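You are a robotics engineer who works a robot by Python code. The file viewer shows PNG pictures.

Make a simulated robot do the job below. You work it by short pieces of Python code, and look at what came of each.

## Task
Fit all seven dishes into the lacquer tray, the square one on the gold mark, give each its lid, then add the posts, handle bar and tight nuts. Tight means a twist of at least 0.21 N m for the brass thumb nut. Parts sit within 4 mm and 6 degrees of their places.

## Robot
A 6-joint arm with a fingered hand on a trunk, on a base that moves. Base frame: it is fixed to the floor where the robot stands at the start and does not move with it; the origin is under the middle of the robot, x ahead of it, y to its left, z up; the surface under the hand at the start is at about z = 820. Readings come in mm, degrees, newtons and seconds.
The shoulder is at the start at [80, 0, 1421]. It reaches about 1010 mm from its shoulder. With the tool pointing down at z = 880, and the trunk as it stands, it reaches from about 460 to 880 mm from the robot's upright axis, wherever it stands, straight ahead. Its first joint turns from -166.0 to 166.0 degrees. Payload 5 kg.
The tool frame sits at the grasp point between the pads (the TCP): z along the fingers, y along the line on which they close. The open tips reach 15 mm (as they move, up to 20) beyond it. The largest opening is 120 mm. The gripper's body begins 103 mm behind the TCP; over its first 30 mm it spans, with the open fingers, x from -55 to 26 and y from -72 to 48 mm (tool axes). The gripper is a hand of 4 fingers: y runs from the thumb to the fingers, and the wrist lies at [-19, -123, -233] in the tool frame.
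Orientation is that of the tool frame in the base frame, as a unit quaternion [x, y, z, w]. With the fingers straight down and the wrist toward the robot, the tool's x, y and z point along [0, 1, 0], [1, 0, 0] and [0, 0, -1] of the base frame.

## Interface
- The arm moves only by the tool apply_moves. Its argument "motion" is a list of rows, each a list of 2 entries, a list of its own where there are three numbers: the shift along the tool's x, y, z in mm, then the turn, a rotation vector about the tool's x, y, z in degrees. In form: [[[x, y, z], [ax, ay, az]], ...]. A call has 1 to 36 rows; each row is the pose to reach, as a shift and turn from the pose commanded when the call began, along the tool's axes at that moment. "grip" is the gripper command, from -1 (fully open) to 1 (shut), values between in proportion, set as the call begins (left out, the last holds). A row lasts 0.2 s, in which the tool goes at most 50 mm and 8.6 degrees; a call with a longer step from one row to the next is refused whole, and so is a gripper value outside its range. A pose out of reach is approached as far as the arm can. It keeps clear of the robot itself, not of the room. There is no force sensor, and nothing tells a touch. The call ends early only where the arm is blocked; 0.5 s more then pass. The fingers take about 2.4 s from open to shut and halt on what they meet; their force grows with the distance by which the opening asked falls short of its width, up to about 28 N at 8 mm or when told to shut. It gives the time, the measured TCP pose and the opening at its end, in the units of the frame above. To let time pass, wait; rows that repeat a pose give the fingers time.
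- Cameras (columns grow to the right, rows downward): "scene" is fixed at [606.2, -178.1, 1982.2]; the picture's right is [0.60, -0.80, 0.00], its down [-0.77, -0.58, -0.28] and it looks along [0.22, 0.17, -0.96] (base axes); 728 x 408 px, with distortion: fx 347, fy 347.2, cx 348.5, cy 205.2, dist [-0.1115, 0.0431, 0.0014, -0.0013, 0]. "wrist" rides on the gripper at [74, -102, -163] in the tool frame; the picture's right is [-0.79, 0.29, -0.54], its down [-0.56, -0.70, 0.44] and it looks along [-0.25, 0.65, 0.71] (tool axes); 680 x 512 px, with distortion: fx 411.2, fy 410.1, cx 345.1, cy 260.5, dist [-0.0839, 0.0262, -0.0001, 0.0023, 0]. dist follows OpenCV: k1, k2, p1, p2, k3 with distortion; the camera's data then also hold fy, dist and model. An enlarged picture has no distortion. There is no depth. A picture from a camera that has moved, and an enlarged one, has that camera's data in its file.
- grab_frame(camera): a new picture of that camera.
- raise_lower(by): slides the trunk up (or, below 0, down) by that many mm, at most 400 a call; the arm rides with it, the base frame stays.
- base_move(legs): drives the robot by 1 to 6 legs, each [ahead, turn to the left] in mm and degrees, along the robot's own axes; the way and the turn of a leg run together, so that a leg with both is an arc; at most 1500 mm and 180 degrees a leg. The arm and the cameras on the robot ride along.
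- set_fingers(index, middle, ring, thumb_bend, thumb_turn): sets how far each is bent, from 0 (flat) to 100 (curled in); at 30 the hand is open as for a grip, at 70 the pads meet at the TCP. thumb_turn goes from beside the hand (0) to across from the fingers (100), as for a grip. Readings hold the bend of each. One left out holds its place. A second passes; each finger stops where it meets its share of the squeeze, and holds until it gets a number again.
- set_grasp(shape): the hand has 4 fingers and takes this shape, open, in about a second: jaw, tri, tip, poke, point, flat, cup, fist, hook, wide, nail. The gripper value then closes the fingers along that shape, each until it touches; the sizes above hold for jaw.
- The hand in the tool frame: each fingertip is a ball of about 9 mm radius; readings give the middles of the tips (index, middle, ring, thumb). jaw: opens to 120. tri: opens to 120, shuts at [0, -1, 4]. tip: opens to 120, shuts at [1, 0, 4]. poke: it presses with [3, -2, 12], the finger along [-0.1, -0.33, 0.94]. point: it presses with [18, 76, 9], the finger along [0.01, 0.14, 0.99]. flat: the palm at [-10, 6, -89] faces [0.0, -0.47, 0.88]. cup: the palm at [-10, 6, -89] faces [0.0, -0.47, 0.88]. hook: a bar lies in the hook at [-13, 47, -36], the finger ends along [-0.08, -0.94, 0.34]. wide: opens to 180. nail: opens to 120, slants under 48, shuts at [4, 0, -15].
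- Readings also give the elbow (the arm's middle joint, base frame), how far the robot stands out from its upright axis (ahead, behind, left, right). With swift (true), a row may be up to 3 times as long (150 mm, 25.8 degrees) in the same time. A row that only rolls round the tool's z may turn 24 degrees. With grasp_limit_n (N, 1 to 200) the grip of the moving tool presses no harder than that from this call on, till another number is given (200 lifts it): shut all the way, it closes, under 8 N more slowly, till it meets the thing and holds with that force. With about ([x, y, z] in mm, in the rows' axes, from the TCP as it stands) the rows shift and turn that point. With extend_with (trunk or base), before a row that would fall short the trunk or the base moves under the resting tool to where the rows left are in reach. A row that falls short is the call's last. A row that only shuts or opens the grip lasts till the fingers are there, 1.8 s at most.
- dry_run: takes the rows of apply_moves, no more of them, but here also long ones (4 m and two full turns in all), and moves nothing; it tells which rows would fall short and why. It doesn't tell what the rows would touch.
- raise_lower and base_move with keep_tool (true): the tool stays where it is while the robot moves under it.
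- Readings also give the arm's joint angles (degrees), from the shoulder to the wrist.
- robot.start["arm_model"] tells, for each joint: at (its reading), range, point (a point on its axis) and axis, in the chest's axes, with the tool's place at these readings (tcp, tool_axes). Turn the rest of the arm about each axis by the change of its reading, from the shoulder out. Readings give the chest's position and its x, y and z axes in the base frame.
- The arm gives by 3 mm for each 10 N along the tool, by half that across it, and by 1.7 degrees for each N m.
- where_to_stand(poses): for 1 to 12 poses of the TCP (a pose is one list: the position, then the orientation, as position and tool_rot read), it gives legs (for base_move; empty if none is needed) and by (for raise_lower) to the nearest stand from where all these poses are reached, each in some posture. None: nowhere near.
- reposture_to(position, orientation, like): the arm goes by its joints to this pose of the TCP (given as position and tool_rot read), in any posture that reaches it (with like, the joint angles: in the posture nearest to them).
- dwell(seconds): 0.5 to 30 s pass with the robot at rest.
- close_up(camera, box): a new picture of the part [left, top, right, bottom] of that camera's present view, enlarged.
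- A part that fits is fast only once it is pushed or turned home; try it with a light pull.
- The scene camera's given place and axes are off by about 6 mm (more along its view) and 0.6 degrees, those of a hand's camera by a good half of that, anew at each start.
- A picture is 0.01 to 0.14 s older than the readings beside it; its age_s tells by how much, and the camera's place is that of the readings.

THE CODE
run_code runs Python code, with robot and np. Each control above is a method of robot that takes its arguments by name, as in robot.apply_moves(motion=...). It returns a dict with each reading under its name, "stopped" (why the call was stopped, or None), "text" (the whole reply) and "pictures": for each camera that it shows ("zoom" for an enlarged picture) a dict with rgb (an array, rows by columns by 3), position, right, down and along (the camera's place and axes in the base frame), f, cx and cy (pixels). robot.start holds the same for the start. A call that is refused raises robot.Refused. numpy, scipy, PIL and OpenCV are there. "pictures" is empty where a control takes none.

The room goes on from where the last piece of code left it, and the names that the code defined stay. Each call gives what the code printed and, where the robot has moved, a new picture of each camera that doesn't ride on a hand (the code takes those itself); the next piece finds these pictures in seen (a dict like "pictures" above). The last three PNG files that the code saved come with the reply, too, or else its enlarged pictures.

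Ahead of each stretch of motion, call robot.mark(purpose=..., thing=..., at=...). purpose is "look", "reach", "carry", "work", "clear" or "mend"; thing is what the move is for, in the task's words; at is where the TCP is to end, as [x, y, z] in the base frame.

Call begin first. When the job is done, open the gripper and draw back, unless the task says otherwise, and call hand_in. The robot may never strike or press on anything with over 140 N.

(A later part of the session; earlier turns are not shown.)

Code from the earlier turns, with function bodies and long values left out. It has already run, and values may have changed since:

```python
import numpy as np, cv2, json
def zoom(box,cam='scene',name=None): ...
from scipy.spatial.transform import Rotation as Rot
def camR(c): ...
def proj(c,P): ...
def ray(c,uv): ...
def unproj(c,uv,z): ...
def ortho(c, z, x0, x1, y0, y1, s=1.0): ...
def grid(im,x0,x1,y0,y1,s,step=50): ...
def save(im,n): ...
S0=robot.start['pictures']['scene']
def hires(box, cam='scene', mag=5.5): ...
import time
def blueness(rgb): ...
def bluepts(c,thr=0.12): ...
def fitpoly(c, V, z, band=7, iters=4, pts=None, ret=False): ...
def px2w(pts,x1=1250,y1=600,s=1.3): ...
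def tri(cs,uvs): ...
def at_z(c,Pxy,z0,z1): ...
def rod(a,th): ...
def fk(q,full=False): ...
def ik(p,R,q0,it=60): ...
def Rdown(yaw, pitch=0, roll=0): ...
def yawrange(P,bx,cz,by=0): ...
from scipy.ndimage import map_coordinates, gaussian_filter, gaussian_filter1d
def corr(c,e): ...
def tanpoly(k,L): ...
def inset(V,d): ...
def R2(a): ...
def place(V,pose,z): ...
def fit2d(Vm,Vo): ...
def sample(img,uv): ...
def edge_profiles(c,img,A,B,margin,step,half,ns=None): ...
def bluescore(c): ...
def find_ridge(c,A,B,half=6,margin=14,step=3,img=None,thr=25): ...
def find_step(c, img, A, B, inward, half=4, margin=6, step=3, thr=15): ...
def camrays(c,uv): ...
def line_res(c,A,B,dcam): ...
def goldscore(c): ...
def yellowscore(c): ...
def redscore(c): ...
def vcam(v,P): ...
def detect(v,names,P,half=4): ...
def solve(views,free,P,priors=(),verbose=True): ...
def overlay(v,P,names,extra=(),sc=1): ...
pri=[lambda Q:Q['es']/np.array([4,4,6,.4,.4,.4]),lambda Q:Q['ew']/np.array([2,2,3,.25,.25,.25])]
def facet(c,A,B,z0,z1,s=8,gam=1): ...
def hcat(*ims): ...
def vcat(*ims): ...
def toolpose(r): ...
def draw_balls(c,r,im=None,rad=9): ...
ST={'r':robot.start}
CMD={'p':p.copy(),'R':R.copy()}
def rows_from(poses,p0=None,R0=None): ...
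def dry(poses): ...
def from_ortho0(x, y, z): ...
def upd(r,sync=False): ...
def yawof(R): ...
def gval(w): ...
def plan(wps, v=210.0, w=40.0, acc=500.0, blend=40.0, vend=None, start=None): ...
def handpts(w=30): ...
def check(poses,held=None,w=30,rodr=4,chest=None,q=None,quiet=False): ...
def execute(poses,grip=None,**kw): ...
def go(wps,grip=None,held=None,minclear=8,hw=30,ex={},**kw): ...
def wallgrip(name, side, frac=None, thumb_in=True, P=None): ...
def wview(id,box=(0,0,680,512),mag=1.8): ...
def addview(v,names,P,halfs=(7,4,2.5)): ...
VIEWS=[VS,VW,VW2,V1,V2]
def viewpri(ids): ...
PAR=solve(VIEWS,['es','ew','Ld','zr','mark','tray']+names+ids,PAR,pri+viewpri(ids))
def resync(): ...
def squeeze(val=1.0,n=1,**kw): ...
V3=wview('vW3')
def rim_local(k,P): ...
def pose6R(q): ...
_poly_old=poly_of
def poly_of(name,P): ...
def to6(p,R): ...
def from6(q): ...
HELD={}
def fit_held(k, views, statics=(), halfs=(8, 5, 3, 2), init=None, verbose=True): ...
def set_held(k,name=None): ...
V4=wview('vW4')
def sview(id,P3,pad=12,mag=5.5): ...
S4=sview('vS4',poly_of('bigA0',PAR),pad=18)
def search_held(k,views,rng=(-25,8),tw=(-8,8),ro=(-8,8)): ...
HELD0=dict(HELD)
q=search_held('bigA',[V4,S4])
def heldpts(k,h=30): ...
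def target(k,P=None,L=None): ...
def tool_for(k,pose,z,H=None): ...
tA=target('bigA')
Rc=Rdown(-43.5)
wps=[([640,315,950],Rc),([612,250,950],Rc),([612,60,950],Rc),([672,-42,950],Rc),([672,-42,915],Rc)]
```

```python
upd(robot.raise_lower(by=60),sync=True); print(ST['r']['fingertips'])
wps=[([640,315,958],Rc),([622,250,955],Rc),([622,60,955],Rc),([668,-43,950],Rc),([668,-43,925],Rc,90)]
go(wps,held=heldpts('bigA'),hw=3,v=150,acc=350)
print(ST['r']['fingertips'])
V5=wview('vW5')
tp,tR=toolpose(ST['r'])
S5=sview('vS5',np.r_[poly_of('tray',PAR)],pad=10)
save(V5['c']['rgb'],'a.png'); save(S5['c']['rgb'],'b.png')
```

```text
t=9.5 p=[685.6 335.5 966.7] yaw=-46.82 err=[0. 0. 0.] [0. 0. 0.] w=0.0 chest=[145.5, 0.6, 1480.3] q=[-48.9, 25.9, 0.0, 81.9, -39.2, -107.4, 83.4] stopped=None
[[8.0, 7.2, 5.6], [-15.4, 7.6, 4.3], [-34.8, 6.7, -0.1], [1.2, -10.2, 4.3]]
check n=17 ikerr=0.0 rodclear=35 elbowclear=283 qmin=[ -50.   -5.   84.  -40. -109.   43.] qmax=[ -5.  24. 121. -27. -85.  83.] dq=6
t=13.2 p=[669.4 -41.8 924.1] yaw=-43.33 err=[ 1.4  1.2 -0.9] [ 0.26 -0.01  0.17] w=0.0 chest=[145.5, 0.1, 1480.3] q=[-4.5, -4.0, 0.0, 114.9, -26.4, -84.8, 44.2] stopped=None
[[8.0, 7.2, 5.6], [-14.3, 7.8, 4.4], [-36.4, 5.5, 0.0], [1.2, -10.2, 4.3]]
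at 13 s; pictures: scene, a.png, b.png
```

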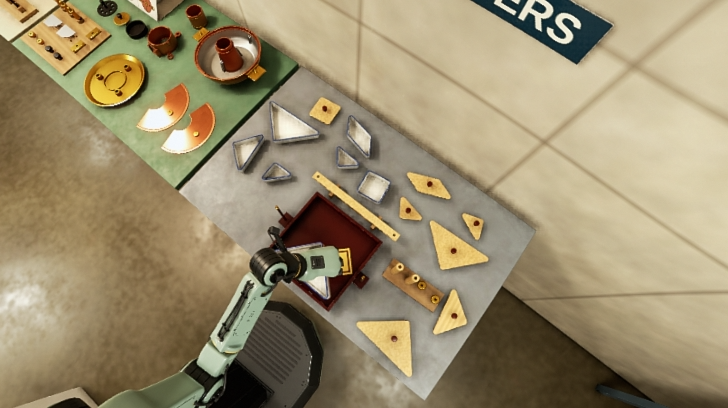

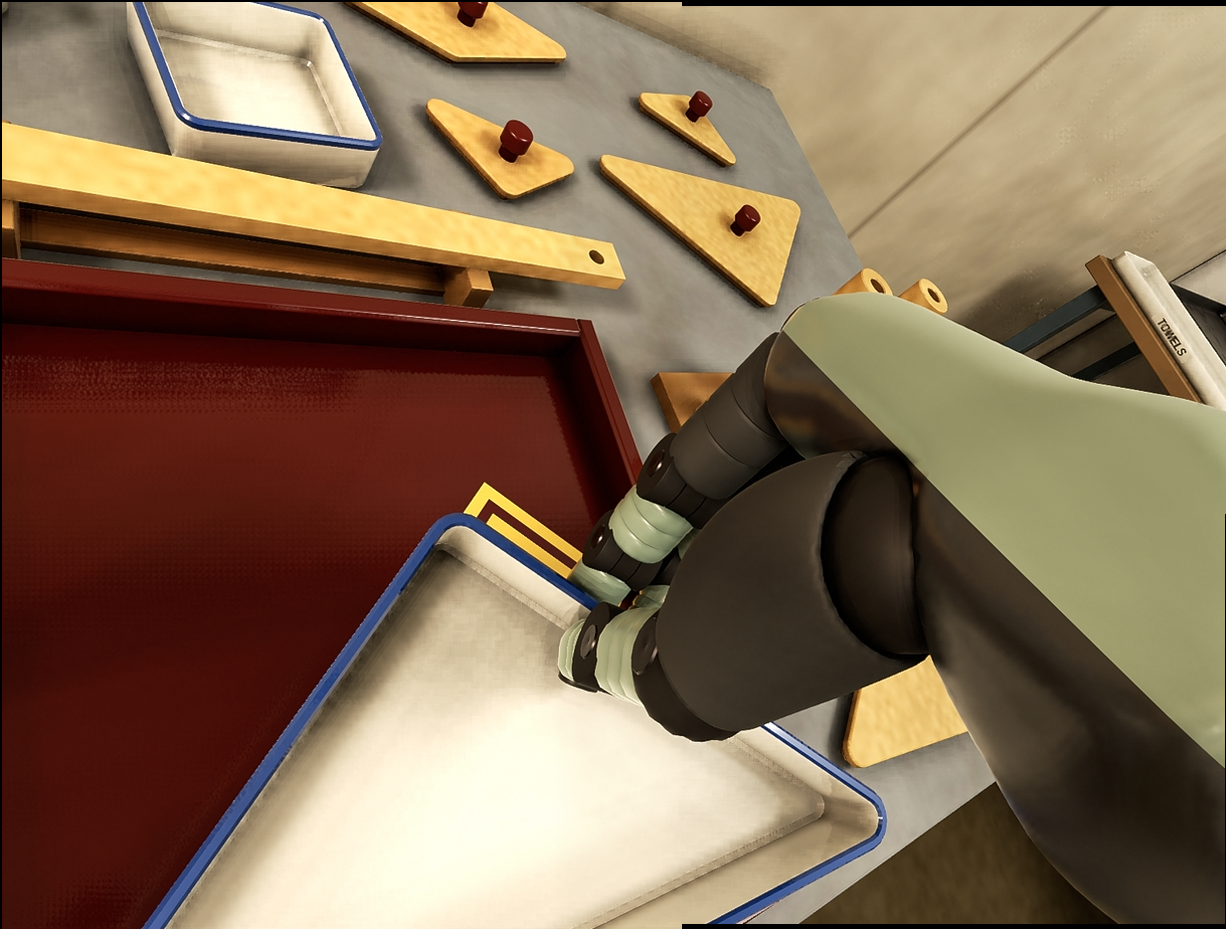

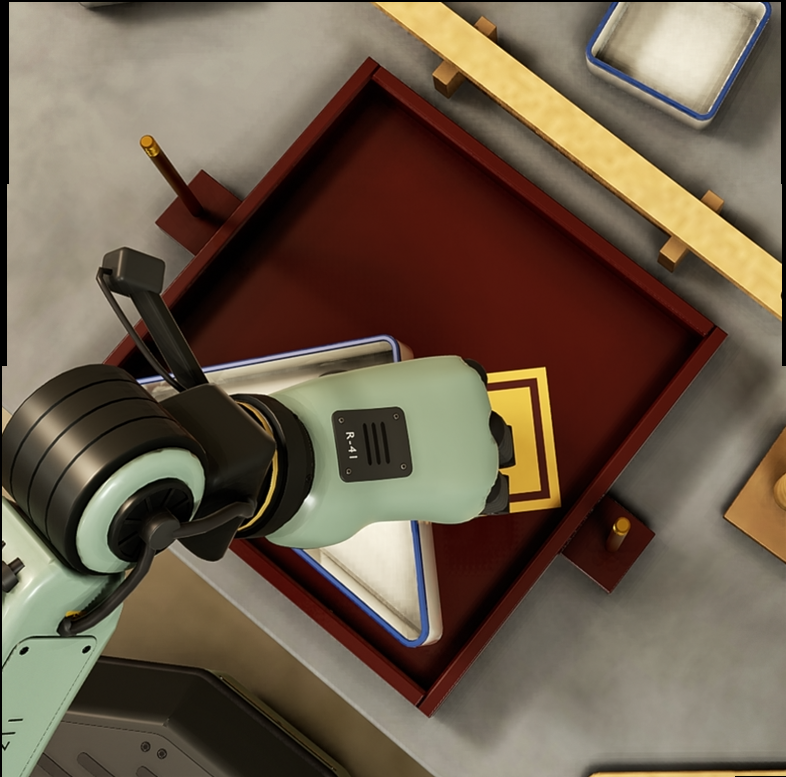

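```python
def viewpri(ids): return [(lambda Q,i=i:Q[i]/np.array([.8,.8,.8,.13,.13,.13])) for i in ids]
q=search_held('bigA',[V5,S5],rng=(-5,5),tw=(-5,5),ro=(-4,4))
fit_held('bigA',[V5,S5],['sq0','tray','mark'],init=q)
print(poly_of('bigAh',PAR).round(1))
def strip(v):
    v['obs']=[o for o in v['obs'] if o[0][-1]!='h']; return v
for v in (V3,V4,V5): VIEWS.append(strip(dict(v)))
def globalBA(extra=[],verbose=False):
    ids=sorted(set(v['id'] for v in VIEWS if v['kind']=='wrist'))
    nm=sorted(set(o[0] for v in VIEWS for o in v['obs']))
    Q=solve(VIEWS,['es','ew','Ld','zr']+extra+nm+ids,PAR,pri+viewpri(ids),verbose=verbose)
    PAR.update(Q)
    if not verbose:
        for k in ['es','ew','Ld','zr','mark','tray']+extra+ids: print(k,PAR[k].round(2))
t=time.time(); globalBA(); print(time.time()-t)
fit_held('bigA',[V5,S5],['sq0','tray','mark'],halfs=(3,2))
print(poly_of('bigAh',PAR).round(1), target('bigA'))
print(place(inset(tanpoly('bigA',PAR['Ld'][0])[0],PAR['Ld'][1]),target('bigA'),0).round(1))
```

```text
search (np.float32(36.325665), np.float64(2.0), np.float64(2.0), np.float64(-3.0))
bigAh [ 6.2661e+02 -6.8000e-01 -6.1000e-01  9.1053e+02 -1.1820e+01 -1.0590e+01] +- [0.19 0.13 0.11 0.44 0.31 0.46]
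vW5 [ 0.21 -1.89  1.58 -0.07  0.01  0.03] +- [0.38 0.31 0.18 0.05 0.06 0.03]
vW5 bigAh0:0.11/18 bigAh1:-0.06/26 bigAh2:-0.06/30 sq00:0.06/18 sq01:0.08/21 sq02:0.08/21 tray0:0.02/39 tray2:-0.12/4 tray3:0.01/21 mark0:0.18/9 mark3:0.05/23
vS5 bigAh0:-0.13/29 bigAh1:0.01/21 bigAh2:-0.00/34
[[ 589.6  122.   877.5]
 [ 582.2 -124.   928.2]
 [ 709.4    0.   926.1]]
es [-3.76  4.57 14.91 -0.12 -0.09  0.17]
ew [ 1.4  -0.12 -3.53  0.   -0.15 -0.02]
Ld [260.51   2.06]
zr [845.87]
mark [697.42 -64.85  -1.61  84.36 827.94]
tray [ 6.9937e+02  2.6000e-01 -1.5500e+00  2.8096e+02  8.4950e+02]
vW0 [-0.2  -0.1  -0.3  -0.08  0.02 -0.03]
vW1 [ 0.6   0.19  0.31  0.08 -0.03  0.04]
vW2 [ 0.3   0.45 -0.32 -0.01 -0.03  0.01]
vW3 [ 0.07  0.43  0.23  0.12 -0.01 -0.08]
vW4 [-0.81 -0.43 -0.18 -0.05 -0.02 -0.02]
vW5 [ 0.26 -0.55  0.01 -0.07  0.04  0.07]
14.908809900283813
bigAh [ 6.251e+02  9.800e-01 -7.300e-01  9.117e+02 -1.231e+01 -1.100e+01] +- [0.19 0.13 0.12 0.43 0.3  0.47]
vW5 [-0.09 -0.73 -0.   -0.05 -0.01  0.08] +- [0.38 0.31 0.18 0.05 0.06 0.03]
vW5 bigAh0:0.04/18 bigAh1:-0.01/26 bigAh2:-0.06/30 sq00:0.01/17 sq01:0.02/20 sq02:0.04/20 tray0:-0.01/39 tray2:0.17/4 tray3:-0.03/21 mark0:0.13/9 mark3:0.03/23
vS5 bigAh0:-0.11/29 bigAh1:-0.04/21 bigAh2:-0.04/35
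[[ 588.6  123.1  877.5]
 [ 580.4 -121.8  930. ]
 [ 707.5    1.6  927.8]] [612.56324184   2.6009614   -1.54597105]
[[ 5.746e+02  1.290e+02  0.000e+00]
 [ 5.678e+02 -1.215e+02  0.000e+00]
 [ 6.965e+02  3.000e-01  0.000e+00]]
at 13 s; pictures: none, as the robot has not moved
```

```python
go([(CMD['p']+[-2,0,851.5-925+0.5],CMD['R'])],v=60,held=heldpts('bigA'),hw=3)
print(ST['r']['fingertips'])
V6=wview('vW6'); S6=sview('vS6',poly_of('tray',PAR),pad=6)
q=np.array([622,2,-1,856,0,0.])
fit_held('bigA',[V6,S6],['sq0','tray','mark'],init=q)
print(poly_of('bigAh',PAR).round(1))
save(overlay(V6,PAR,['bigAh','tray']),'a.png'); save(overlay(S6,PAR,['bigAh','tray']),'b.png')
```

```text
check n=7 ikerr=0.0 rodclear=54 elbowclear=322 qmin=[ -5.  -6. 105. -28. -84.  45.] qmax=[ -5.  -4. 114. -27. -74.  50.] dq=2
t=15.1 p=[668.2 -43.  852.7] yaw=-43.33 err=[2.2 0.  0.7] [0.27 0.24 0.17] w=0.0 chest=[144.5, 0.7, 1480.6] q=[-4.4, -5.4, 0.0, 104.4, -27.2, -74.2, 49.5] stopped=None
[[8.6, 7.4, 6.9], [-14.3, 7.8, 4.4], [-36.4, 5.5, 0.0], [1.5, -9.1, 4.3]]
bigAh [ 6.2578e+02  1.0000e-02 -1.1500e+00  8.5805e+02 -3.9000e-01 -5.8000e-01] +- [0.16 0.14 0.11 0.59 0.45 0.45]
vW6 [ 0.15  1.27  1.41 -0.03 -0.04 -0.13] +- [0.33 0.37 0.22 0.08 0.07 0.05]
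vW6 bigAh0:-0.03/19 bigAh1:0.05/28 bigAh2:-0.08/30 tray0:-0.06/33 tray2:0.20/5 tray3:-0.03/34 mark0:0.14/18 mark1:-0.39/4 mark3:0.10/12
vS6 bigAh0:-0.10/27 bigAh1:-0.12/21 bigAh2:-0.06/44
[[ 586.9  126.1  856.8]
 [ 581.9 -124.4  858.5]
 [ 709.7   -1.7  858.9]]
at 15 s; pictures: scene, a.png, b.png
```

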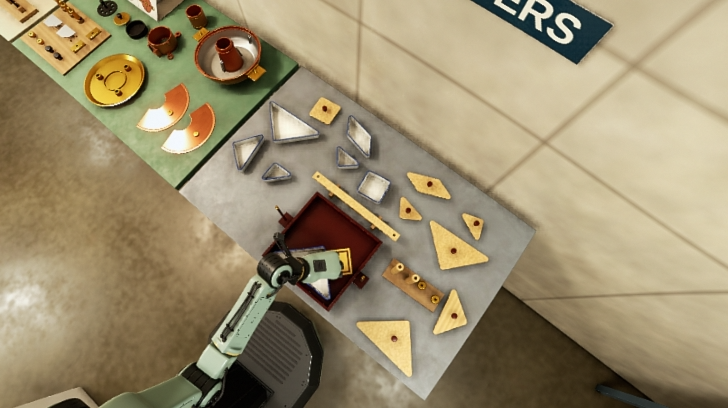

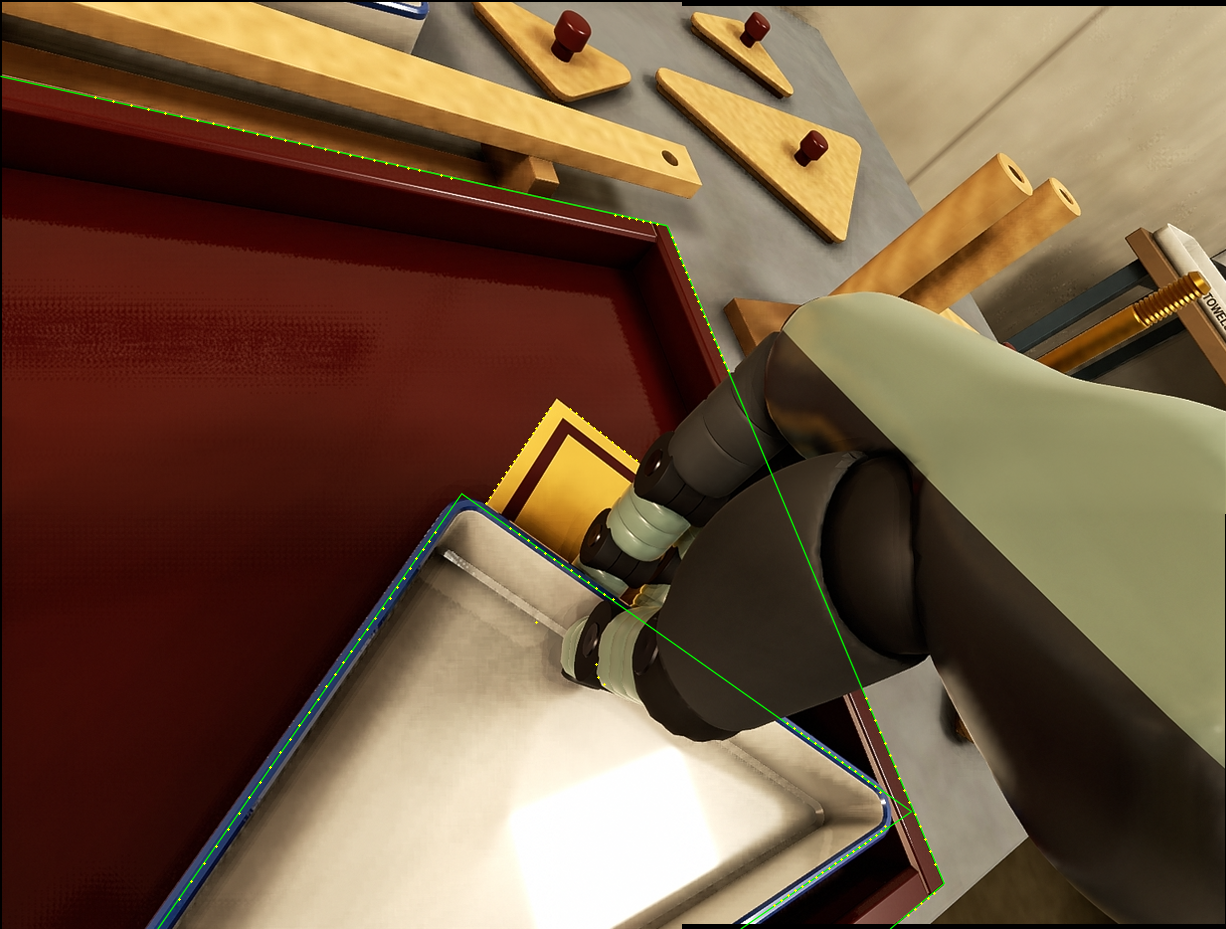

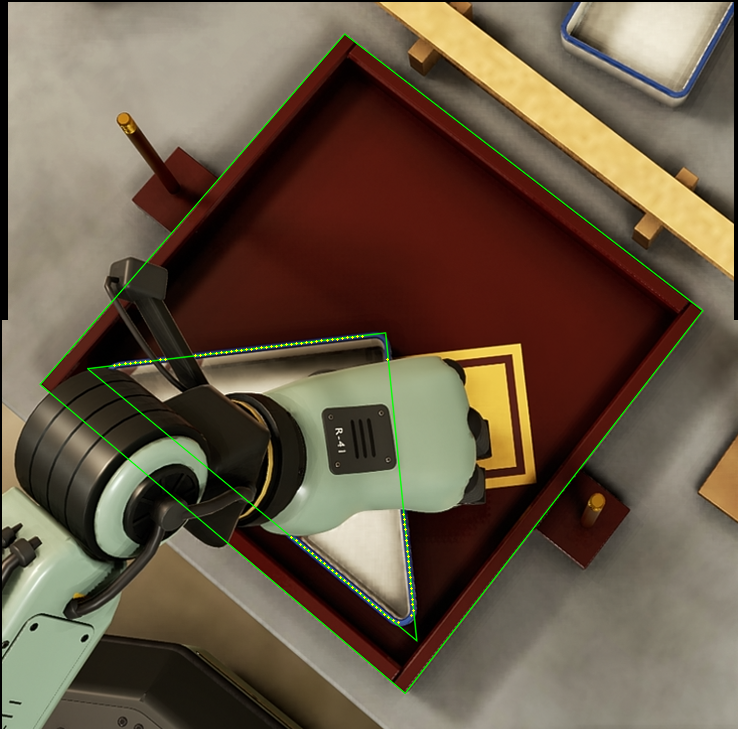

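```python
def tortho(c,z,x0,x1,y0,y1,s=8,gam=0.6,step=5):
    t=PAR['tray']; H=int((x1-x0)*s);W=int((y1-y0)*s)
    X=x1-(np.arange(H)+.5)/s; Y=y1-(np.arange(W)+.5)/s
    XX,YY=np.meshgrid(X,Y,indexing='ij'); P=place(np.stack([XX.ravel(),YY.ravel()],1),t,z)
    uv=proj(c,P).astype(np.float32)
    im=cv2.remap(c['rgb'],uv[:,0].reshape(H,W),uv[:,1].reshape(H,W),cv2.INTER_CUBIC)
    return grid((255*(im/255.)**gam).astype(np.uint8),x0,x1,y0,y1,s,step)
zz=zoom([320,110,400,170],cam='wrist'); vz=dict(id='vW6',kind='wrist',c=zz)
a=tortho(vcam(vz,PAR),PAR['tray'][4],105,145,-145,-95,s=12,gam=.5)
b=tortho(vcam(vz,PAR),PAR['mark'][4],105,145,-145,-95,s=12,gam=.4)
c_=tortho(vcam(S6,PAR),PAR['tray'][4],105,145,-145,-95,s=12,gam=.5)
d_=tortho(vcam(S6,PAR),PAR['tray'][4],-145,-105,-145,-95,s=12,gam=.5)
save(vcat(hcat(a,b),hcat(c_,d_)),'a.png'); save((255*(zz['rgb']/255.)**.5).astype(np.uint8),'b.png')
```

```text
at 15 s; pictures: a.png, b.png
```

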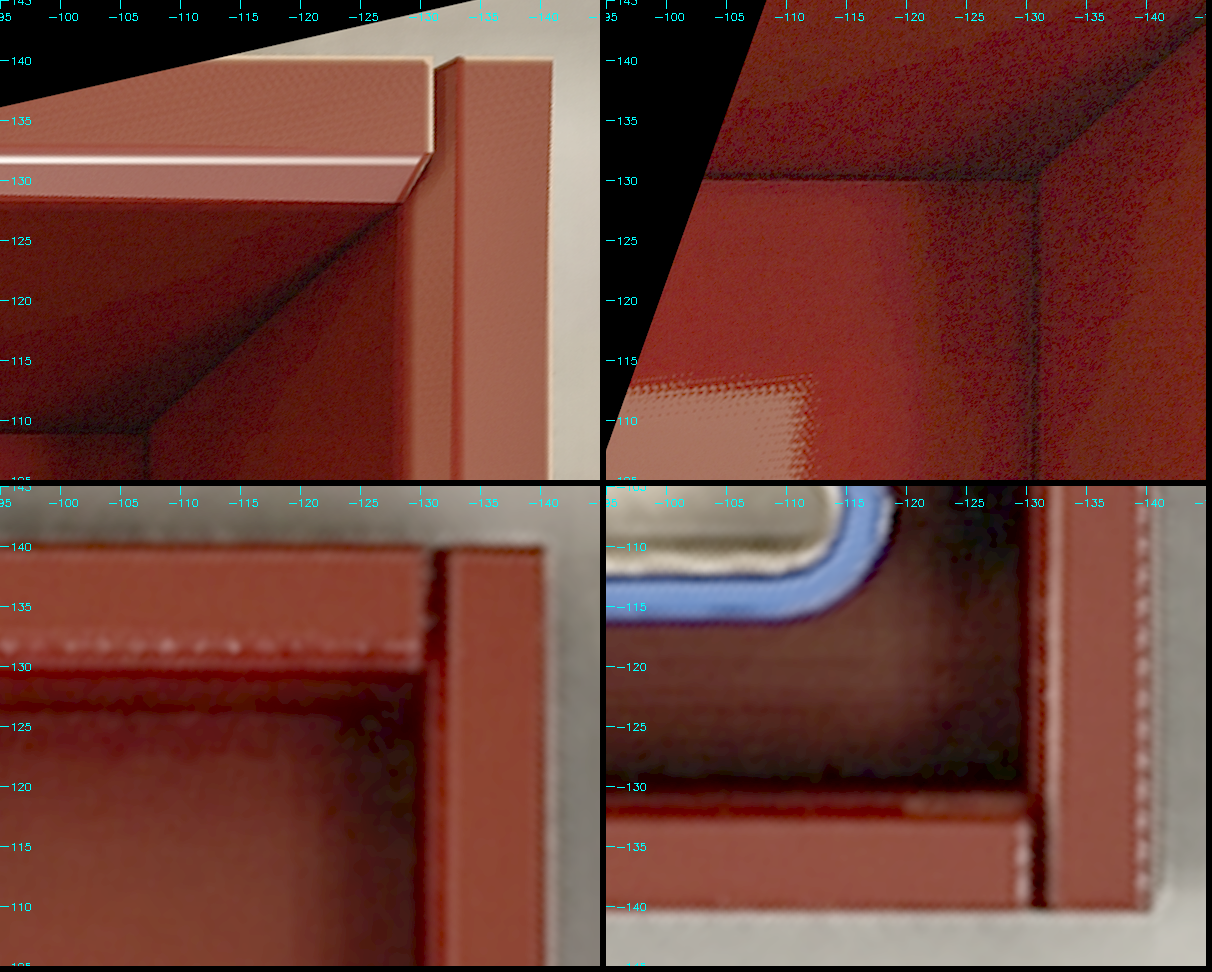

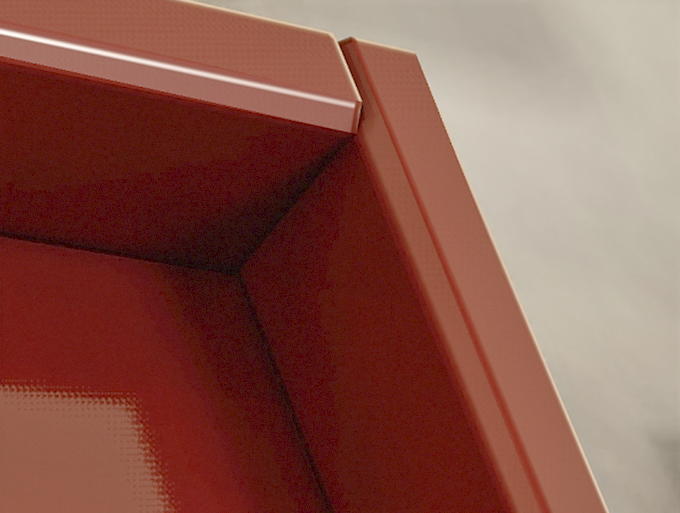

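```python
def delta_to(q,pose,dz=0):
    # CMD pose moved by the planar motion that takes fitted pose q to pose
    D=Rot.from_euler('z',pose[2]-q[2],degrees=True).as_matrix()
    c0=np.array([q[0],q[1],0.]); c1=np.array([pose[0],pose[1],dz])
    return D@(CMD['p']-c0)+c1, D@CMD['R']
def tray_off(pose,dx=0,dy=0,da=0):
    return np.r_[pose[:2]+R2(PAR['tray'][2])@np.array([dx,dy]),pose[2]+da]
def rel(k,q):
    t=target(k); return np.r_[R2(-PAR['tray'][2])@(np.array(q[:2])-t[:2]),(q[2]-t[2]+180)%360-180].round(2)
tg=tray_off(target('bigA'),-1.0,0)
p,R=delta_to(PAR['bigAh'],tg,-2)
go([(p,R)],v=30)
S7=sview('vS7',poly_of('tray',PAR),pad=6); V7=wview('vW7')
fit_held('bigA',[V7,S7],['tray','mark'],halfs=(4,3,2))
print(rel('bigA',PAR['bigAh']))
save(tortho(vcam(S7,PAR),856,-150,30,-150,150,s=4,step=20),'a.png')
```

```text
check n=3 ikerr=0.0 rodclear=53 elbowclear=334 qmin=[ -5.  -8. 105. -28. -74.  50.] qmax=[ -5.  -6. 106. -28. -74.  51.] dq=1
t=15.9 p=[656.3 -40.9 852.3] yaw=-43.95 err=[ 4.8 -0.2  2.3] [ 0.2  -0.17 -0.05] w=0.0 chest=[144.9, 0.7, 1480.6] q=[-5.2, -7.2, 0.0, 106.0, -27.9, -74.3, 50.9] stopped=None
bigAh [ 6.1564e+02  2.7700e+00 -2.4300e+00  8.5781e+02 -4.8000e-01 -6.2000e-01] +- [0.15 0.13 0.11 0.61 0.47 0.44]
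vW7 [ 0.14 -0.09 -0.27 -0.08  0.01 -0.17] +- [0.32 0.36 0.2  0.07 0.07 0.05]
vW7 bigAh0:-0.06/20 bigAh1:0.07/28 bigAh2:-0.06/31 tray0:-0.11/22 tray2:0.15/13 tray3:-0.09/34 mark0:0.13/23 mark3:0.12/15
vS7 bigAh0:-0.04/27 bigAh1:-0.09/21 bigAh2:-0.02/43
[ 3.07  0.26 -0.88]
at 16 s; pictures: scene, a.png
```

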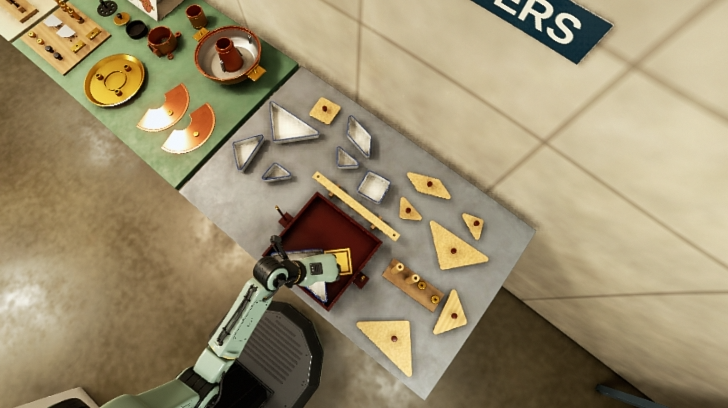

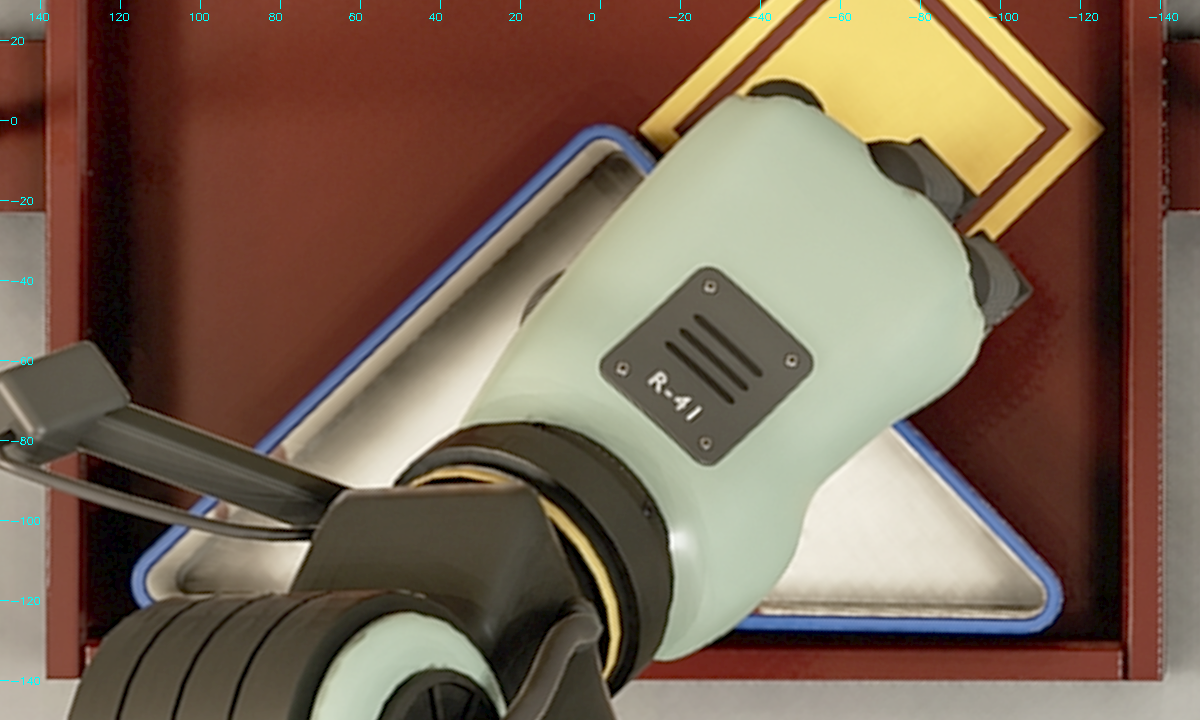

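```python
tg=tray_off(target('bigA'),-2.0,0)
p,R=delta_to(PAR['bigAh'],tg,0.5)
go([(p,R)],v=30)
S7=sview('vS7',poly_of('tray',PAR),pad=6); V7=wview('vW7b')
fit_held('bigA',[V7,S7],['tray','mark'],halfs=(4,3,2))
print(rel('bigA',PAR['bigAh']))
save(tortho(vcam(S7,PAR),856,-150,30,-150,150,s=4,step=20),'a.png')
```

```text
check n=1 ikerr=0.0 rodclear=61 elbowclear=346 qmin=[ -5.  -8. 107. -28. -74.  50.] qmax=[ -5.  -8. 107. -28. -74.  50.] dq=0
t=16.4 p=[652.6 -39.3 854. ] yaw=-42.72 err=[5.5 0.9 3.5] [ 0.18 -0.42  0.31] w=0.0 chest=[145.5, -0.2, 1481.8] q=[-5.2, -8.1, 0.0, 106.8, -27.6, -73.6, 50.1] stopped=None
bigAh [ 6.1097e+02  3.8500e+00 -1.5100e+00  8.5798e+02 -2.6000e-01 -3.8000e-01] +- [0.15 0.13 0.11 0.63 0.48 0.46]
vW7b [-0.22  1.22  0.18  0.02 -0.09 -0.15] +- [0.44 0.33 0.19 0.06 0.09 0.06]
vW7b bigAh0:-0.10/20 bigAh1:0.08/28 bigAh2:-0.09/31 tray0:-0.09/6 tray2:0.18/11 tray3:-0.03/34 mark0:0.17/23 mark3:0.09/16
vS7 bigAh0:-0.06/26 bigAh1:-0.14/21 bigAh2:0.00/43
[-1.62  1.2   0.04]
at 16 s; pictures: scene, a.png
```

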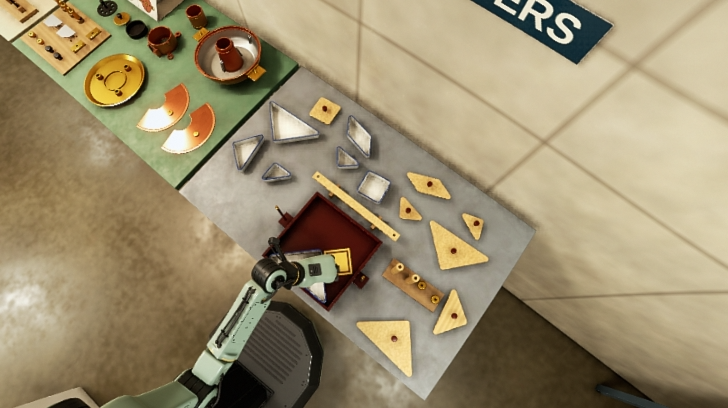

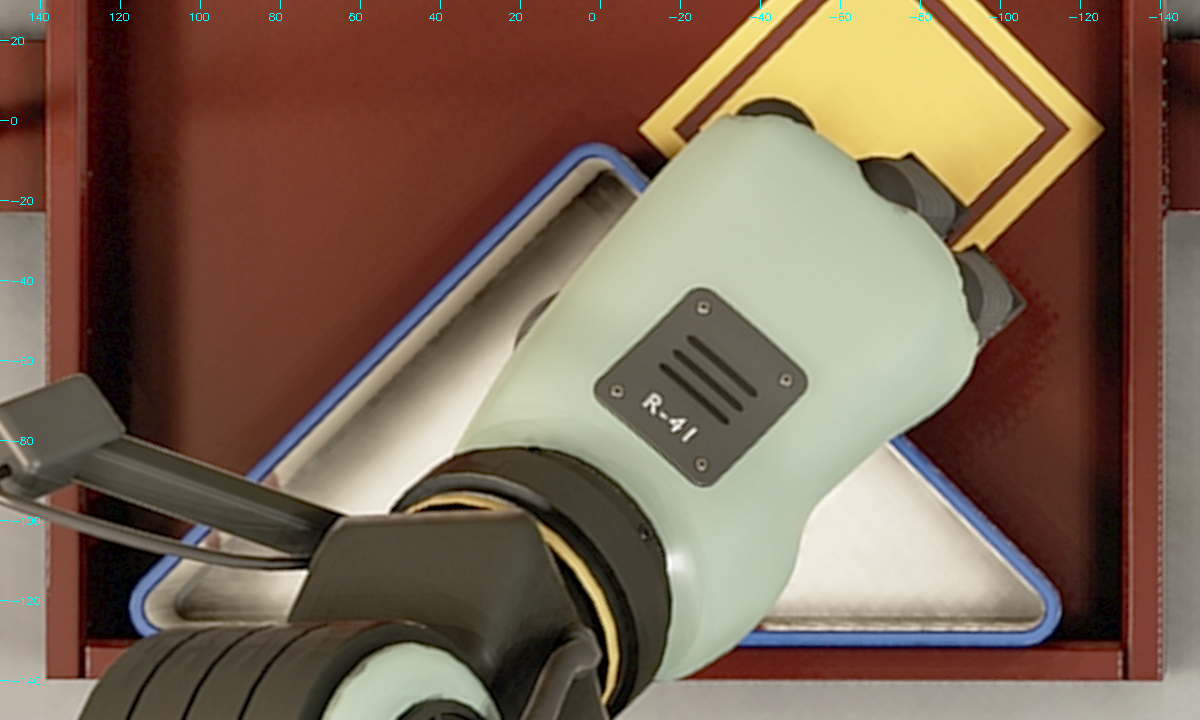

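```python
robot.mark(purpose='clear',thing='large triangular dish (near)',at=[652.,-40.,930.])
squeeze(gval(24))
resync()
go([(CMD['p']+[0,0,80],CMD['R'])],v=150)
PAR['bigA1']=PAR['bigAh'][:3].copy(); PAR['zfl']=np.array([11.])
V8=wview('vW8'); S8=sview('vS8',poly_of('tray',PAR),pad=6)
addview(V8,['bigA1','tray','mark','sq0'],PAR,halfs=(4,2.5)); detect(S8,['bigA1','tray','mark','sq0'],PAR,half=3)
VIEWS+= [V8,S8]
globalBA(['zfl']); print(rel('bigA',PAR['bigA1']))
g,yw=wallgrip('bigB0',1,thumb_in=False); print(g,yw)
def held_from(k,p,R,name=None):
    q=PAR[name or k+'0']; pp,RR=from6([q[0],q[1],q[2],PAR['zr'][0],0,0]); return (R.T@(pp-p),R.T@RR)
pg=np.r_[g,841]; Rg=Rdown(yw); HELD['bigB']=held_from('bigB',pg,Rg)
tB=target('bigB'); pp,Rp=tool_for('bigB',tray_off(tB,11,-5),857); print(pp,yawof(Rp))
for bx in (240,270,300,330):
  for cz in (1440,1480,1520,1560):
    out=[]
    for P_,R_,q0 in ((pg,Rg,[-35,25,60,20,-60,-40]),(pg+[0,0,110],Rg,[-35,25,60,20,-60,-40]),(pp+[0,0,100],Rp,[0,10,80,40,-100,-130]),(pp,Rp,[0,10,80,40,-100,-130]),(pp+[170,-20,100],Rp,[0,10,80,40,-100,-130])):
        q,e=ik(P_-[bx,0,cz],R_,q0,150); out.append((round(e),round(q[2]),round(q[4])))
    print(bx,cz,out)
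```

```text
t=18.1 p=[650.1 -40.  851. ] yaw=-42.87 err=[3.  0.2 0.5] [ 0.3  -0.12  0.15] w=30.2 chest=[145.1, -0.4, 1481.8] q=[-5.0, -8.2, 0.0, 106.7, -27.4, -73.6, 50.0] stopped=None
[[8.6, 20.9, 5.3], [-14.1, 21.2, 4.8], [-36.2, 22.1, -0.4], [-1.1, -28.7, 2.4]] [62.0, 62.0, 62.0, 58.0, 100.0]
check n=4 ikerr=0.0 rodclear=60 elbowclear=335 qmin=[ -5.  -8. 108. -27. -86.  44.] qmax=[ -5.  -6. 118. -26. -75.  49.] dq=4
t=19.5 p=[649.2 -39.7 932.2] yaw=-42.97 err=[-0.9  0.3  1.2] [-0.3   0.12 -0.11] w=23.2 chest=[145.2, -0.2, 1481.8] q=[-5.2, -6.6, 0.0, 118.7, -26.7, -85.9, 43.8] stopped=None
vW8 [ 0.16  1.17 -0.76 -0.05 -0.2   0.05] [('bigA1', 1, 24), ('bigA1', 2, 33), ('tray', 0, 35), ('tray', 3, 27), ('mark', 0, 25), ('mark', 2, 15), ('mark', 3, 22), ('sq0', 0, 15), ('sq0', 1, 20), ('sq0', 2, 20)]
es [-3.42  3.18 15.39 -0.07 -0.07  0.2 ]
ew [ 1.52  0.04 -3.4  -0.03 -0.14  0.01]
Ld [260.13   2.04]
zr [846.03]
mark [697.8  -64.6   -1.56  84.39 827.95]
tray [ 6.9968e+02  4.7000e-01 -1.5200e+00  2.8091e+02  8.4945e+02]
zfl [12.27]
vW0 [-0.25 -0.   -0.09 -0.08  0.01 -0.03]
vW1 [ 0.44  0.22  0.32  0.09 -0.04  0.05]
vW2 [ 0.27  0.41 -0.31 -0.02 -0.02  0.  ]
vW3 [ 0.08  0.38  0.25  0.11  0.02 -0.11]
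vW4 [-0.87 -0.49 -0.16 -0.05 -0.01 -0.03]
vW5 [-0.04 -0.79  0.01 -0.07  0.06  0.06]
vW8 [ 0.61  0.28 -0.27  0.02 -0.05  0.07]
[-1.69  1.11  0.01]
[940.53781848 342.27846083] 46.001635605004196
[753.43289823  38.65550437 851.96699156] 133.47721672018233
240 1440 [(0, 54, -54), (0, 72, -72), (165, 89, -115), (58, 75, -115), (0, 20, -108)]
240 1480 [(0, 43, -46), (0, 66, -66), (123, 84, -115), (13, 68, -115), (12, 26, -108)]
240 1520 [(0, 24, -34), (0, 60, -59), (79, 78, -115), (0, 59, -110), (29, 23, -105)]
240 1560 [(29, 2, -20), (0, 51, -52), (36, 72, -115), (0, 48, -102), (47, 20, -101)]
270 1440 [(0, 63, -57), (0, 79, -75), (185, 96, -115), (74, 82, -115), (34, 44, -115)]
270 1480 [(0, 54, -50), (0, 74, -69), (141, 91, -115), (30, 75, -115), (0, 35, -112)]
270 1520 [(0, 42, -42), (0, 68, -62), (96, 85, -115), (0, 67, -113), (2, 6, -95)]
270 1560 [(0, 15, -26), (0, 61, -56), (52, 79, -115), (0, 58, -106), (21, 21, -100)]
300 1440 [(0, 70, -60), (0, 86, -77), (203, 103, -115), (89, 89, -115), (75, 57, -115)]
300 1480 [(0, 62, -53), (0, 81, -71), (157, 98, -115), (44, 82, -115), (32, 51, -115)]
300 1520 [(0, 53, -45), (0, 75, -65), (111, 92, -115), (0, 74, -115), (0, 41, -112)]
300 1560 [(0, 39, -36), (0, 68, -58), (66, 85, -115), (0, 66, -108), (0, 25, -102)]
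330 1440 [(0, 77, -62), (0, 92, -79), (220, 109, -115), (101, 95, -115), (107, 68, -115)]
330 1480 [(0, 70, -55), (0, 87, -73), (172, 103, -115), (55, 88, -115), (65, 62, -115)]
330 1520 [(0, 61, -48), (0, 82, -67), (124, 98, -115), (11, 81, -115), (21, 54, -115)]
330 1560 [(0, 50, -40), (0, 75, -60), (78, 91, -115), (0, 72, -110), (0, 45, -111)]
at 20 s; pictures: scene, 159_zoom.png, 160_zoom.png, 161_zoom.png
```

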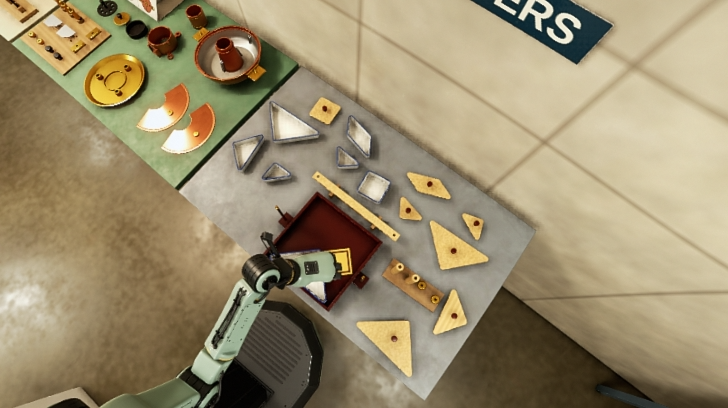

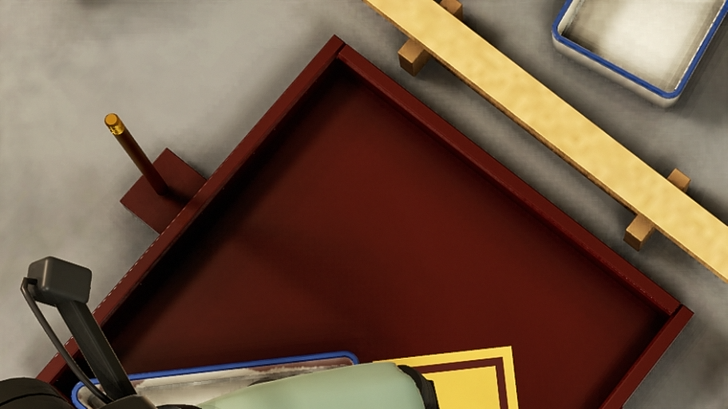

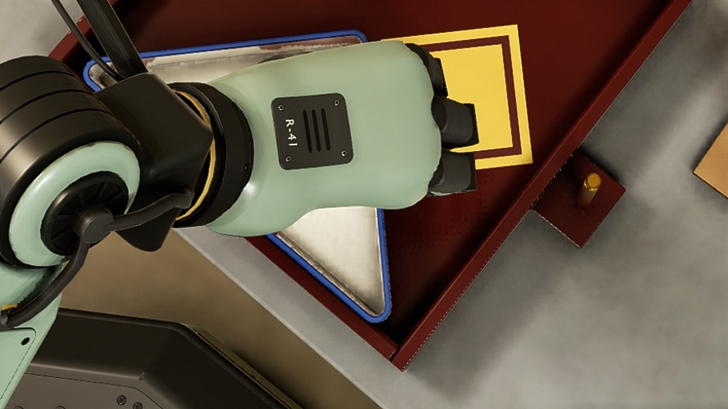

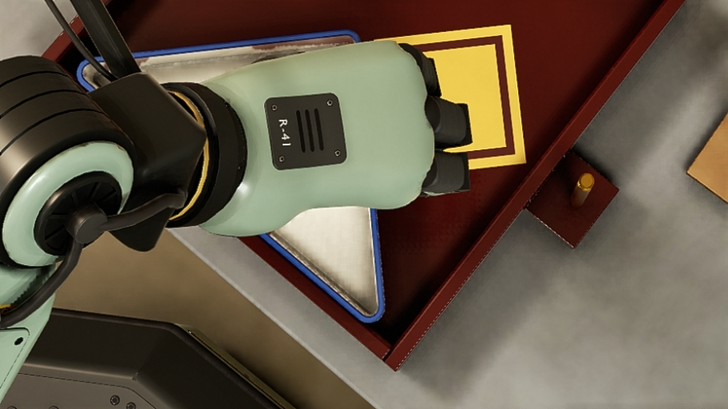

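```python
def tilt_held(H,a):
    D=Rot.from_euler('x',a,degrees=True).as_matrix(); piv=np.array([0,0,4.]); return (D@(H[0]-piv)+piv,D@H[1])
HB0=HELD['bigB']; HELD['bigB']=tilt_held(HB0,16); hp=heldpts('bigB'); HELD['bigB']=HB0
print((pg+hp[:,:3]@Rg.T)[:,2].min())
def pathB(z=945):
    return [([900,200,z],Rdown(75)),([860,60,z],Rdown(112)),([800,25,z],Rp),([pp[0],pp[1],z],Rp),(pp+[0,0,6],Rp)]
for bx in (145,170,200,230):
  for czp in (1320,1360,1400,1440):
    q,e=ik(pg-[bx,0,czp],Rg,[-35,25,60,20,-60,-40],150)
    if e>1 or q[2]<22: continue
    for cz in (1470,1500,1530,1560):
        ps=plan(pathB(),start=(pg+[0,0,104],Rg),v=150)
        q2,e2=ik(ps[0][0]-[bx,0,cz],Rg,q,150)
        em,cl,qs=check(ps,hp,w=3,chest=[bx,0,cz],q=q2,quiet=True)
        print(bx,czp,round(q[2]),cz,'err',round(max(em,e2),1),'clear',round(cl),'elbow min',qs[:,2].min().round(),'j5',qs[:,4].min().round(),'j6',qs[:,5].min().round(),qs[:,3].max().round())
    
```

```text
769.9839045353061
145 1320 39 1470 err 1304.1 clear -1 elbow min 2.0 j5 -109.0 j6 -172.0 120.0
145 1320 39 1500 err 1476.5 clear -1 elbow min 2.0 j5 -115.0 j6 -172.0 164.0
145 1320 39 1530 err 1376.2 clear -1 elbow min 2.0 j5 -113.0 j6 -172.0 117.0
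145 1320 39 1560 err 44.6 clear -1 elbow min 3.0 j5 -93.0 j6 -146.0 40.0
145 1360 27 1470 err 1304.1 clear -1 elbow min 2.0 j5 -109.0 j6 -172.0 120.0
145 1360 27 1500 err 1339.0 clear -1 elbow min 2.0 j5 -109.0 j6 -172.0 120.0
145 1360 27 1530 err 1376.2 clear -1 elbow min 2.0 j5 -113.0 j6 -172.0 117.0
145 1360 27 1560 err 44.6 clear -1 elbow min 17.0 j5 -97.0 j6 -142.0 39.0
170 1320 51 1470 err 49.9 clear -1 elbow min 38.0 j5 -115.0 j6 -133.0 37.0
170 1320 51 1500 err 16.7 clear -1 elbow min 28.0 j5 -115.0 j6 -136.0 37.0
170 1320 51 1530 err 16.4 clear -1 elbow min 14.0 j5 -112.0 j6 -141.0 38.0
170 1320 51 1560 err 36.7 clear -1 elbow min 2.0 j5 -106.0 j6 -147.0 45.0
170 1360 43 1470 err 49.9 clear -1 elbow min 38.0 j5 -115.0 j6 -133.0 37.0
170 1360 43 1500 err 16.7 clear -1 elbow min 28.0 j5 -115.0 j6 -136.0 37.0
170 1360 43 1530 err 16.4 clear -1 elbow min 14.0 j5 -112.0 j6 -141.0 38.0
170 1360 43 1560 err 36.7 clear -1 elbow min 2.0 j5 -106.0 j6 -147.0 45.0
170 1400 32 1470 err 49.9 clear -1 elbow min 38.0 j5 -115.0 j6 -133.0 37.0
170 1400 32 1500 err 16.7 clear -1 elbow min 28.0 j5 -115.0 j6 -136.0 37.0
170 1400 32 1530 err 16.4 clear -1 elbow min 14.0 j5 -112.0 j6 -141.0 38.0
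170 1400 32 1560 err 1398.8 clear -1 elbow min 2.0 j5 -112.0 j6 -172.0 120.0
200 1320 62 1470 err 76.3 clear -1 elbow min 53.0 j5 -115.0 j6 -131.0 37.0
200 1320 62 1500 err 44.3 clear -1 elbow min 47.0 j5 -115.0 j6 -134.0 37.0
200 1320 62 1530 err 10.7 clear -1 elbow min 38.0 j5 -115.0 j6 -137.0 37.0
200 1320 62 1560 err 0.0 clear -1 elbow min 25.0 j5 -111.0 j6 -141.0 38.0
200 1360 56 1470 err 76.3 clear -1 elbow min 53.0 j5 -115.0 j6 -131.0 37.0
200 1360 56 1500 err 44.3 clear -1 elbow min 47.0 j5 -115.0 j6 -134.0 37.0
200 1360 56 1530 err 10.7 clear -1 elbow min 38.0 j5 -115.0 j6 -137.0 37.0
200 1360 56 1560 err 0.0 clear -1 elbow min 25.0 j5 -111.0 j6 -141.0 38.0
200 1400 48 1470 err 76.3 clear -1 elbow min 53.0 j5 -115.0 j6 -131.0 37.0
200 1400 48 1500 err 44.3 clear -1 elbow min 47.0 j5 -115.0 j6 -134.0 37.0
200 1400 48 1530 err 10.7 clear -1 elbow min 38.0 j5 -115.0 j6 -137.0 37.0
200 1400 48 1560 err 0.0 clear -1 elbow min 25.0 j5 -111.0 j6 -141.0 38.0
200 1440 36 1470 err 76.3 clear -1 elbow min 53.0 j5 -115.0 j6 -131.0 37.0
200 1440 36 1500 err 44.3 clear -1 elbow min 47.0 j5 -115.0 j6 -134.0 37.0
200 1440 36 1530 err 10.7 clear -1 elbow min 38.0 j5 -115.0 j6 -137.0 37.0
200 1440 36 1560 err 0.0 clear -1 elbow min 25.0 j5 -111.0 j6 -141.0 38.0
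230 1320 70 1470 err 100.7 clear -1 elbow min 63.0 j5 -115.0 j6 -130.0 38.0
230 1320 70 1500 err 68.9 clear -1 elbow min 58.0 j5 -115.0 j6 -132.0 37.0
230 1320 70 1530 err 36.3 clear -1 elbow min 52.0 j5 -115.0 j6 -135.0 37.0
230 1320 70 1560 err 2.6 clear -1 elbow min 45.0 j5 -115.0 j6 -138.0 37.0
230 1360 65 1470 err 100.7 clear -1 elbow min 63.0 j5 -115.0 j6 -130.0 38.0
230 1360 65 1500 err 68.9 clear -1 elbow min 58.0 j5 -115.0 j6 -132.0 37.0
230 1360 65 1530 err 36.3 clear -1 elbow min 52.0 j5 -115.0 j6 -135.0 37.0
230 1360 65 1560 err 2.6 clear -1 elbow min 45.0 j5 -115.0 j6 -138.0 37.0
230 1400 58 1470 err 100.7 clear -1 elbow min 63.0 j5 -115.0 j6 -130.0 38.0
230 1400 58 1500 err 68.9 clear -1 elbow min 58.0 j5 -115.0 j6 -132.0 37.0
230 1400 58 1530 err 36.3 clear -1 elbow min 52.0 j5 -115.0 j6 -135.0 37.0
230 1400 58 1560 err 2.6 clear -1 elbow min 45.0 j5 -115.0 j6 -138.0 37.0
230 1440 50 1470 err 100.7 clear -1 elbow min 63.0 j5 -115.0 j6 -130.0 38.0
230 1440 50 1500 err 68.9 clear -1 elbow min 58.0 j5 -115.0 j6 -132.0 37.0
230 1440 50 1530 err 36.3 clear -1 elbow min 52.0 j5 -115.0 j6 -135.0 37.0
230 1440 50 1560 err 2.6 clear -1 elbow min 45.0 j5 -115.0 j6 -138.0 37.0
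at 20 s; pictures: none, as the robot has not moved
```

```python
def pathB(z=940):
    return [([905,170,z],Rdown(70)),([845,-22,z],Rdown(107)),([795,5,z],Rdown(127)),([pp[0],pp[1]-2,z],Rp),(pp+[0,-2,6],Rp)]
for bx in (210,220,230):
    q,e=ik(pg-[bx,0,1481],Rg,[-35,25,60,20,-60,-40],150); print(bx,q.round(),e)
    ps=plan(pathB(),start=(pg+[0,0,99],Rg),v=150)
    q2,e2=ik(ps[0][0]-[bx,0,1560],Rg,q,150)
    check(ps,hp,w=3,chest=[bx,0,1560],q=q2)
ps=plan([([800,20,935],Rdown(-10)),([g[0],g[1],905],Rg)],start=(CMD['p']+[75,0,0],CMD['R']))
check(ps,chest=[220,0,1481]);
```

```text
210 [-23.  47.  23.  23. -37. -38.] 0.0039170527581156
check n=20 ikerr=0.0 rodclear=31 elbowclear=339 qmin=[ -21.   29.   37.   22. -112. -140.] qmax=[ 11.  41.  57.  37. -47. -37.] dq=9
220 [-23.  42.  32.  21. -41. -35.] 0.006128883566909344
check n=20 ikerr=0.0 rodclear=31 elbowclear=331 qmin=[ -22.   27.   42.   21. -114. -139.] qmax=[ 11.  38.  60.  37. -49. -36.] dq=8
230 [-23.  39.  38.  20. -44. -33.] 0.000999656920210425
check n=20 ikerr=0.0 rodclear=31 elbowclear=324 qmin=[ -22.   25.   46.   20. -115. -138.] qmax=[ 11.  36.  63.  37. -50. -34.] dq=8
check n=15 ikerr=0.0 rodclear=68 elbowclear=227 qmin=[-23.  -6.  52. -25. -85. -28.] qmax=[ -4.  37. 118.  17. -56.  42.] dq=10
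at 20 s; pictures: none, as the robot has not moved
```

```python
robot.mark(purpose='reach',thing='large triangular dish (far)',at=[float(g[0]),float(g[1]),840.])
upd(robot.base_move(legs=[[72,0]]),sync=True)
go([([800,20,935],Rdown(-10)),([g[0],g[1],895],Rg)],grip=gval(28))
V9=wview('vW9'); addview(V9,['bigB0','med0','smA0','smB0','par0','sq0'],PAR,halfs=(5,2.5))
VIEWS.append(V9); globalBA(['zfl'])
print(wallgrip('bigB0',1,thumb_in=False))
save(overlay(V9,PAR,[]),'a.png')
```

```text
t=20.7 p=[716.9 -40.7 932.6] yaw=-42.97 err=[0. 0. 0.] [0. 0. 0.] w=23.2 chest=[212.2, -1.0, 1479.9] q=[-5.3, -6.6, 0.0, 118.7, -26.7, -86.0, 43.8] stopped=None
check n=15 ikerr=0.0 rodclear=64 elbowclear=229 qmin=[-23.  -6.  46. -26. -85. -30.] qmax=[ -4.  39. 118.  18. -52.  42.] dq=10
t=24.0 p=[941.7 344.6 893. ] yaw=45.95 err=[ 1.2  2.3 -2. ] [-0.17  0.19 -0.05] w=26.7 chest=[217.0, -0.8, 1481.2] q=[-23.0, 39.0, 0.0, 47.2, 17.1, -52.9, -29.3] stopped=None
vW9 [-0.94 -1.49  0.56  0.04  0.08  0.01] [('bigB0', 0, 50), ('bigB0', 1, 22), ('bigB0', 2, 27), ('med0', 0, 27), ('med0', 2, 28), ('smA0', 2, 4), ('par0', 2, 17), ('par0', 3, 20)]
es [-3.21  3.7  15.22 -0.09 -0.1   0.16]
ew [ 1.59 -0.44 -2.7  -0.   -0.15 -0.02]
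Ld [260.22   2.03]
zr [845.7]
mark [698.19 -65.25  -1.6   84.42 827.62]
tray [ 7.0013e+02 -1.6000e-01 -1.5700e+00  2.8102e+02  8.4912e+02]
zfl [12.31]
vW0 [-0.02  0.24 -0.1  -0.09 -0.   -0.03]
vW1 [ 0.83  0.47  0.35  0.08 -0.05  0.04]
vW2 [ 0.13  0.25 -0.36 -0.02 -0.03 -0.  ]
vW3 [-0.06  0.24  0.19  0.11  0.01 -0.1 ]
vW4 [-0.98 -0.64 -0.21 -0.06 -0.02 -0.04]
vW5 [ 0.04 -0.7  -0.03 -0.07  0.05  0.06]
vW8 [ 0.7   0.39 -0.32  0.02 -0.06  0.07]
vW9 [-0.38 -0.32  0.3   0.02  0.06  0.  ]
(array([941.37139884, 341.54622419]), np.float64(45.95216756080773))
at 24 s; pictures: scene, a.png
```

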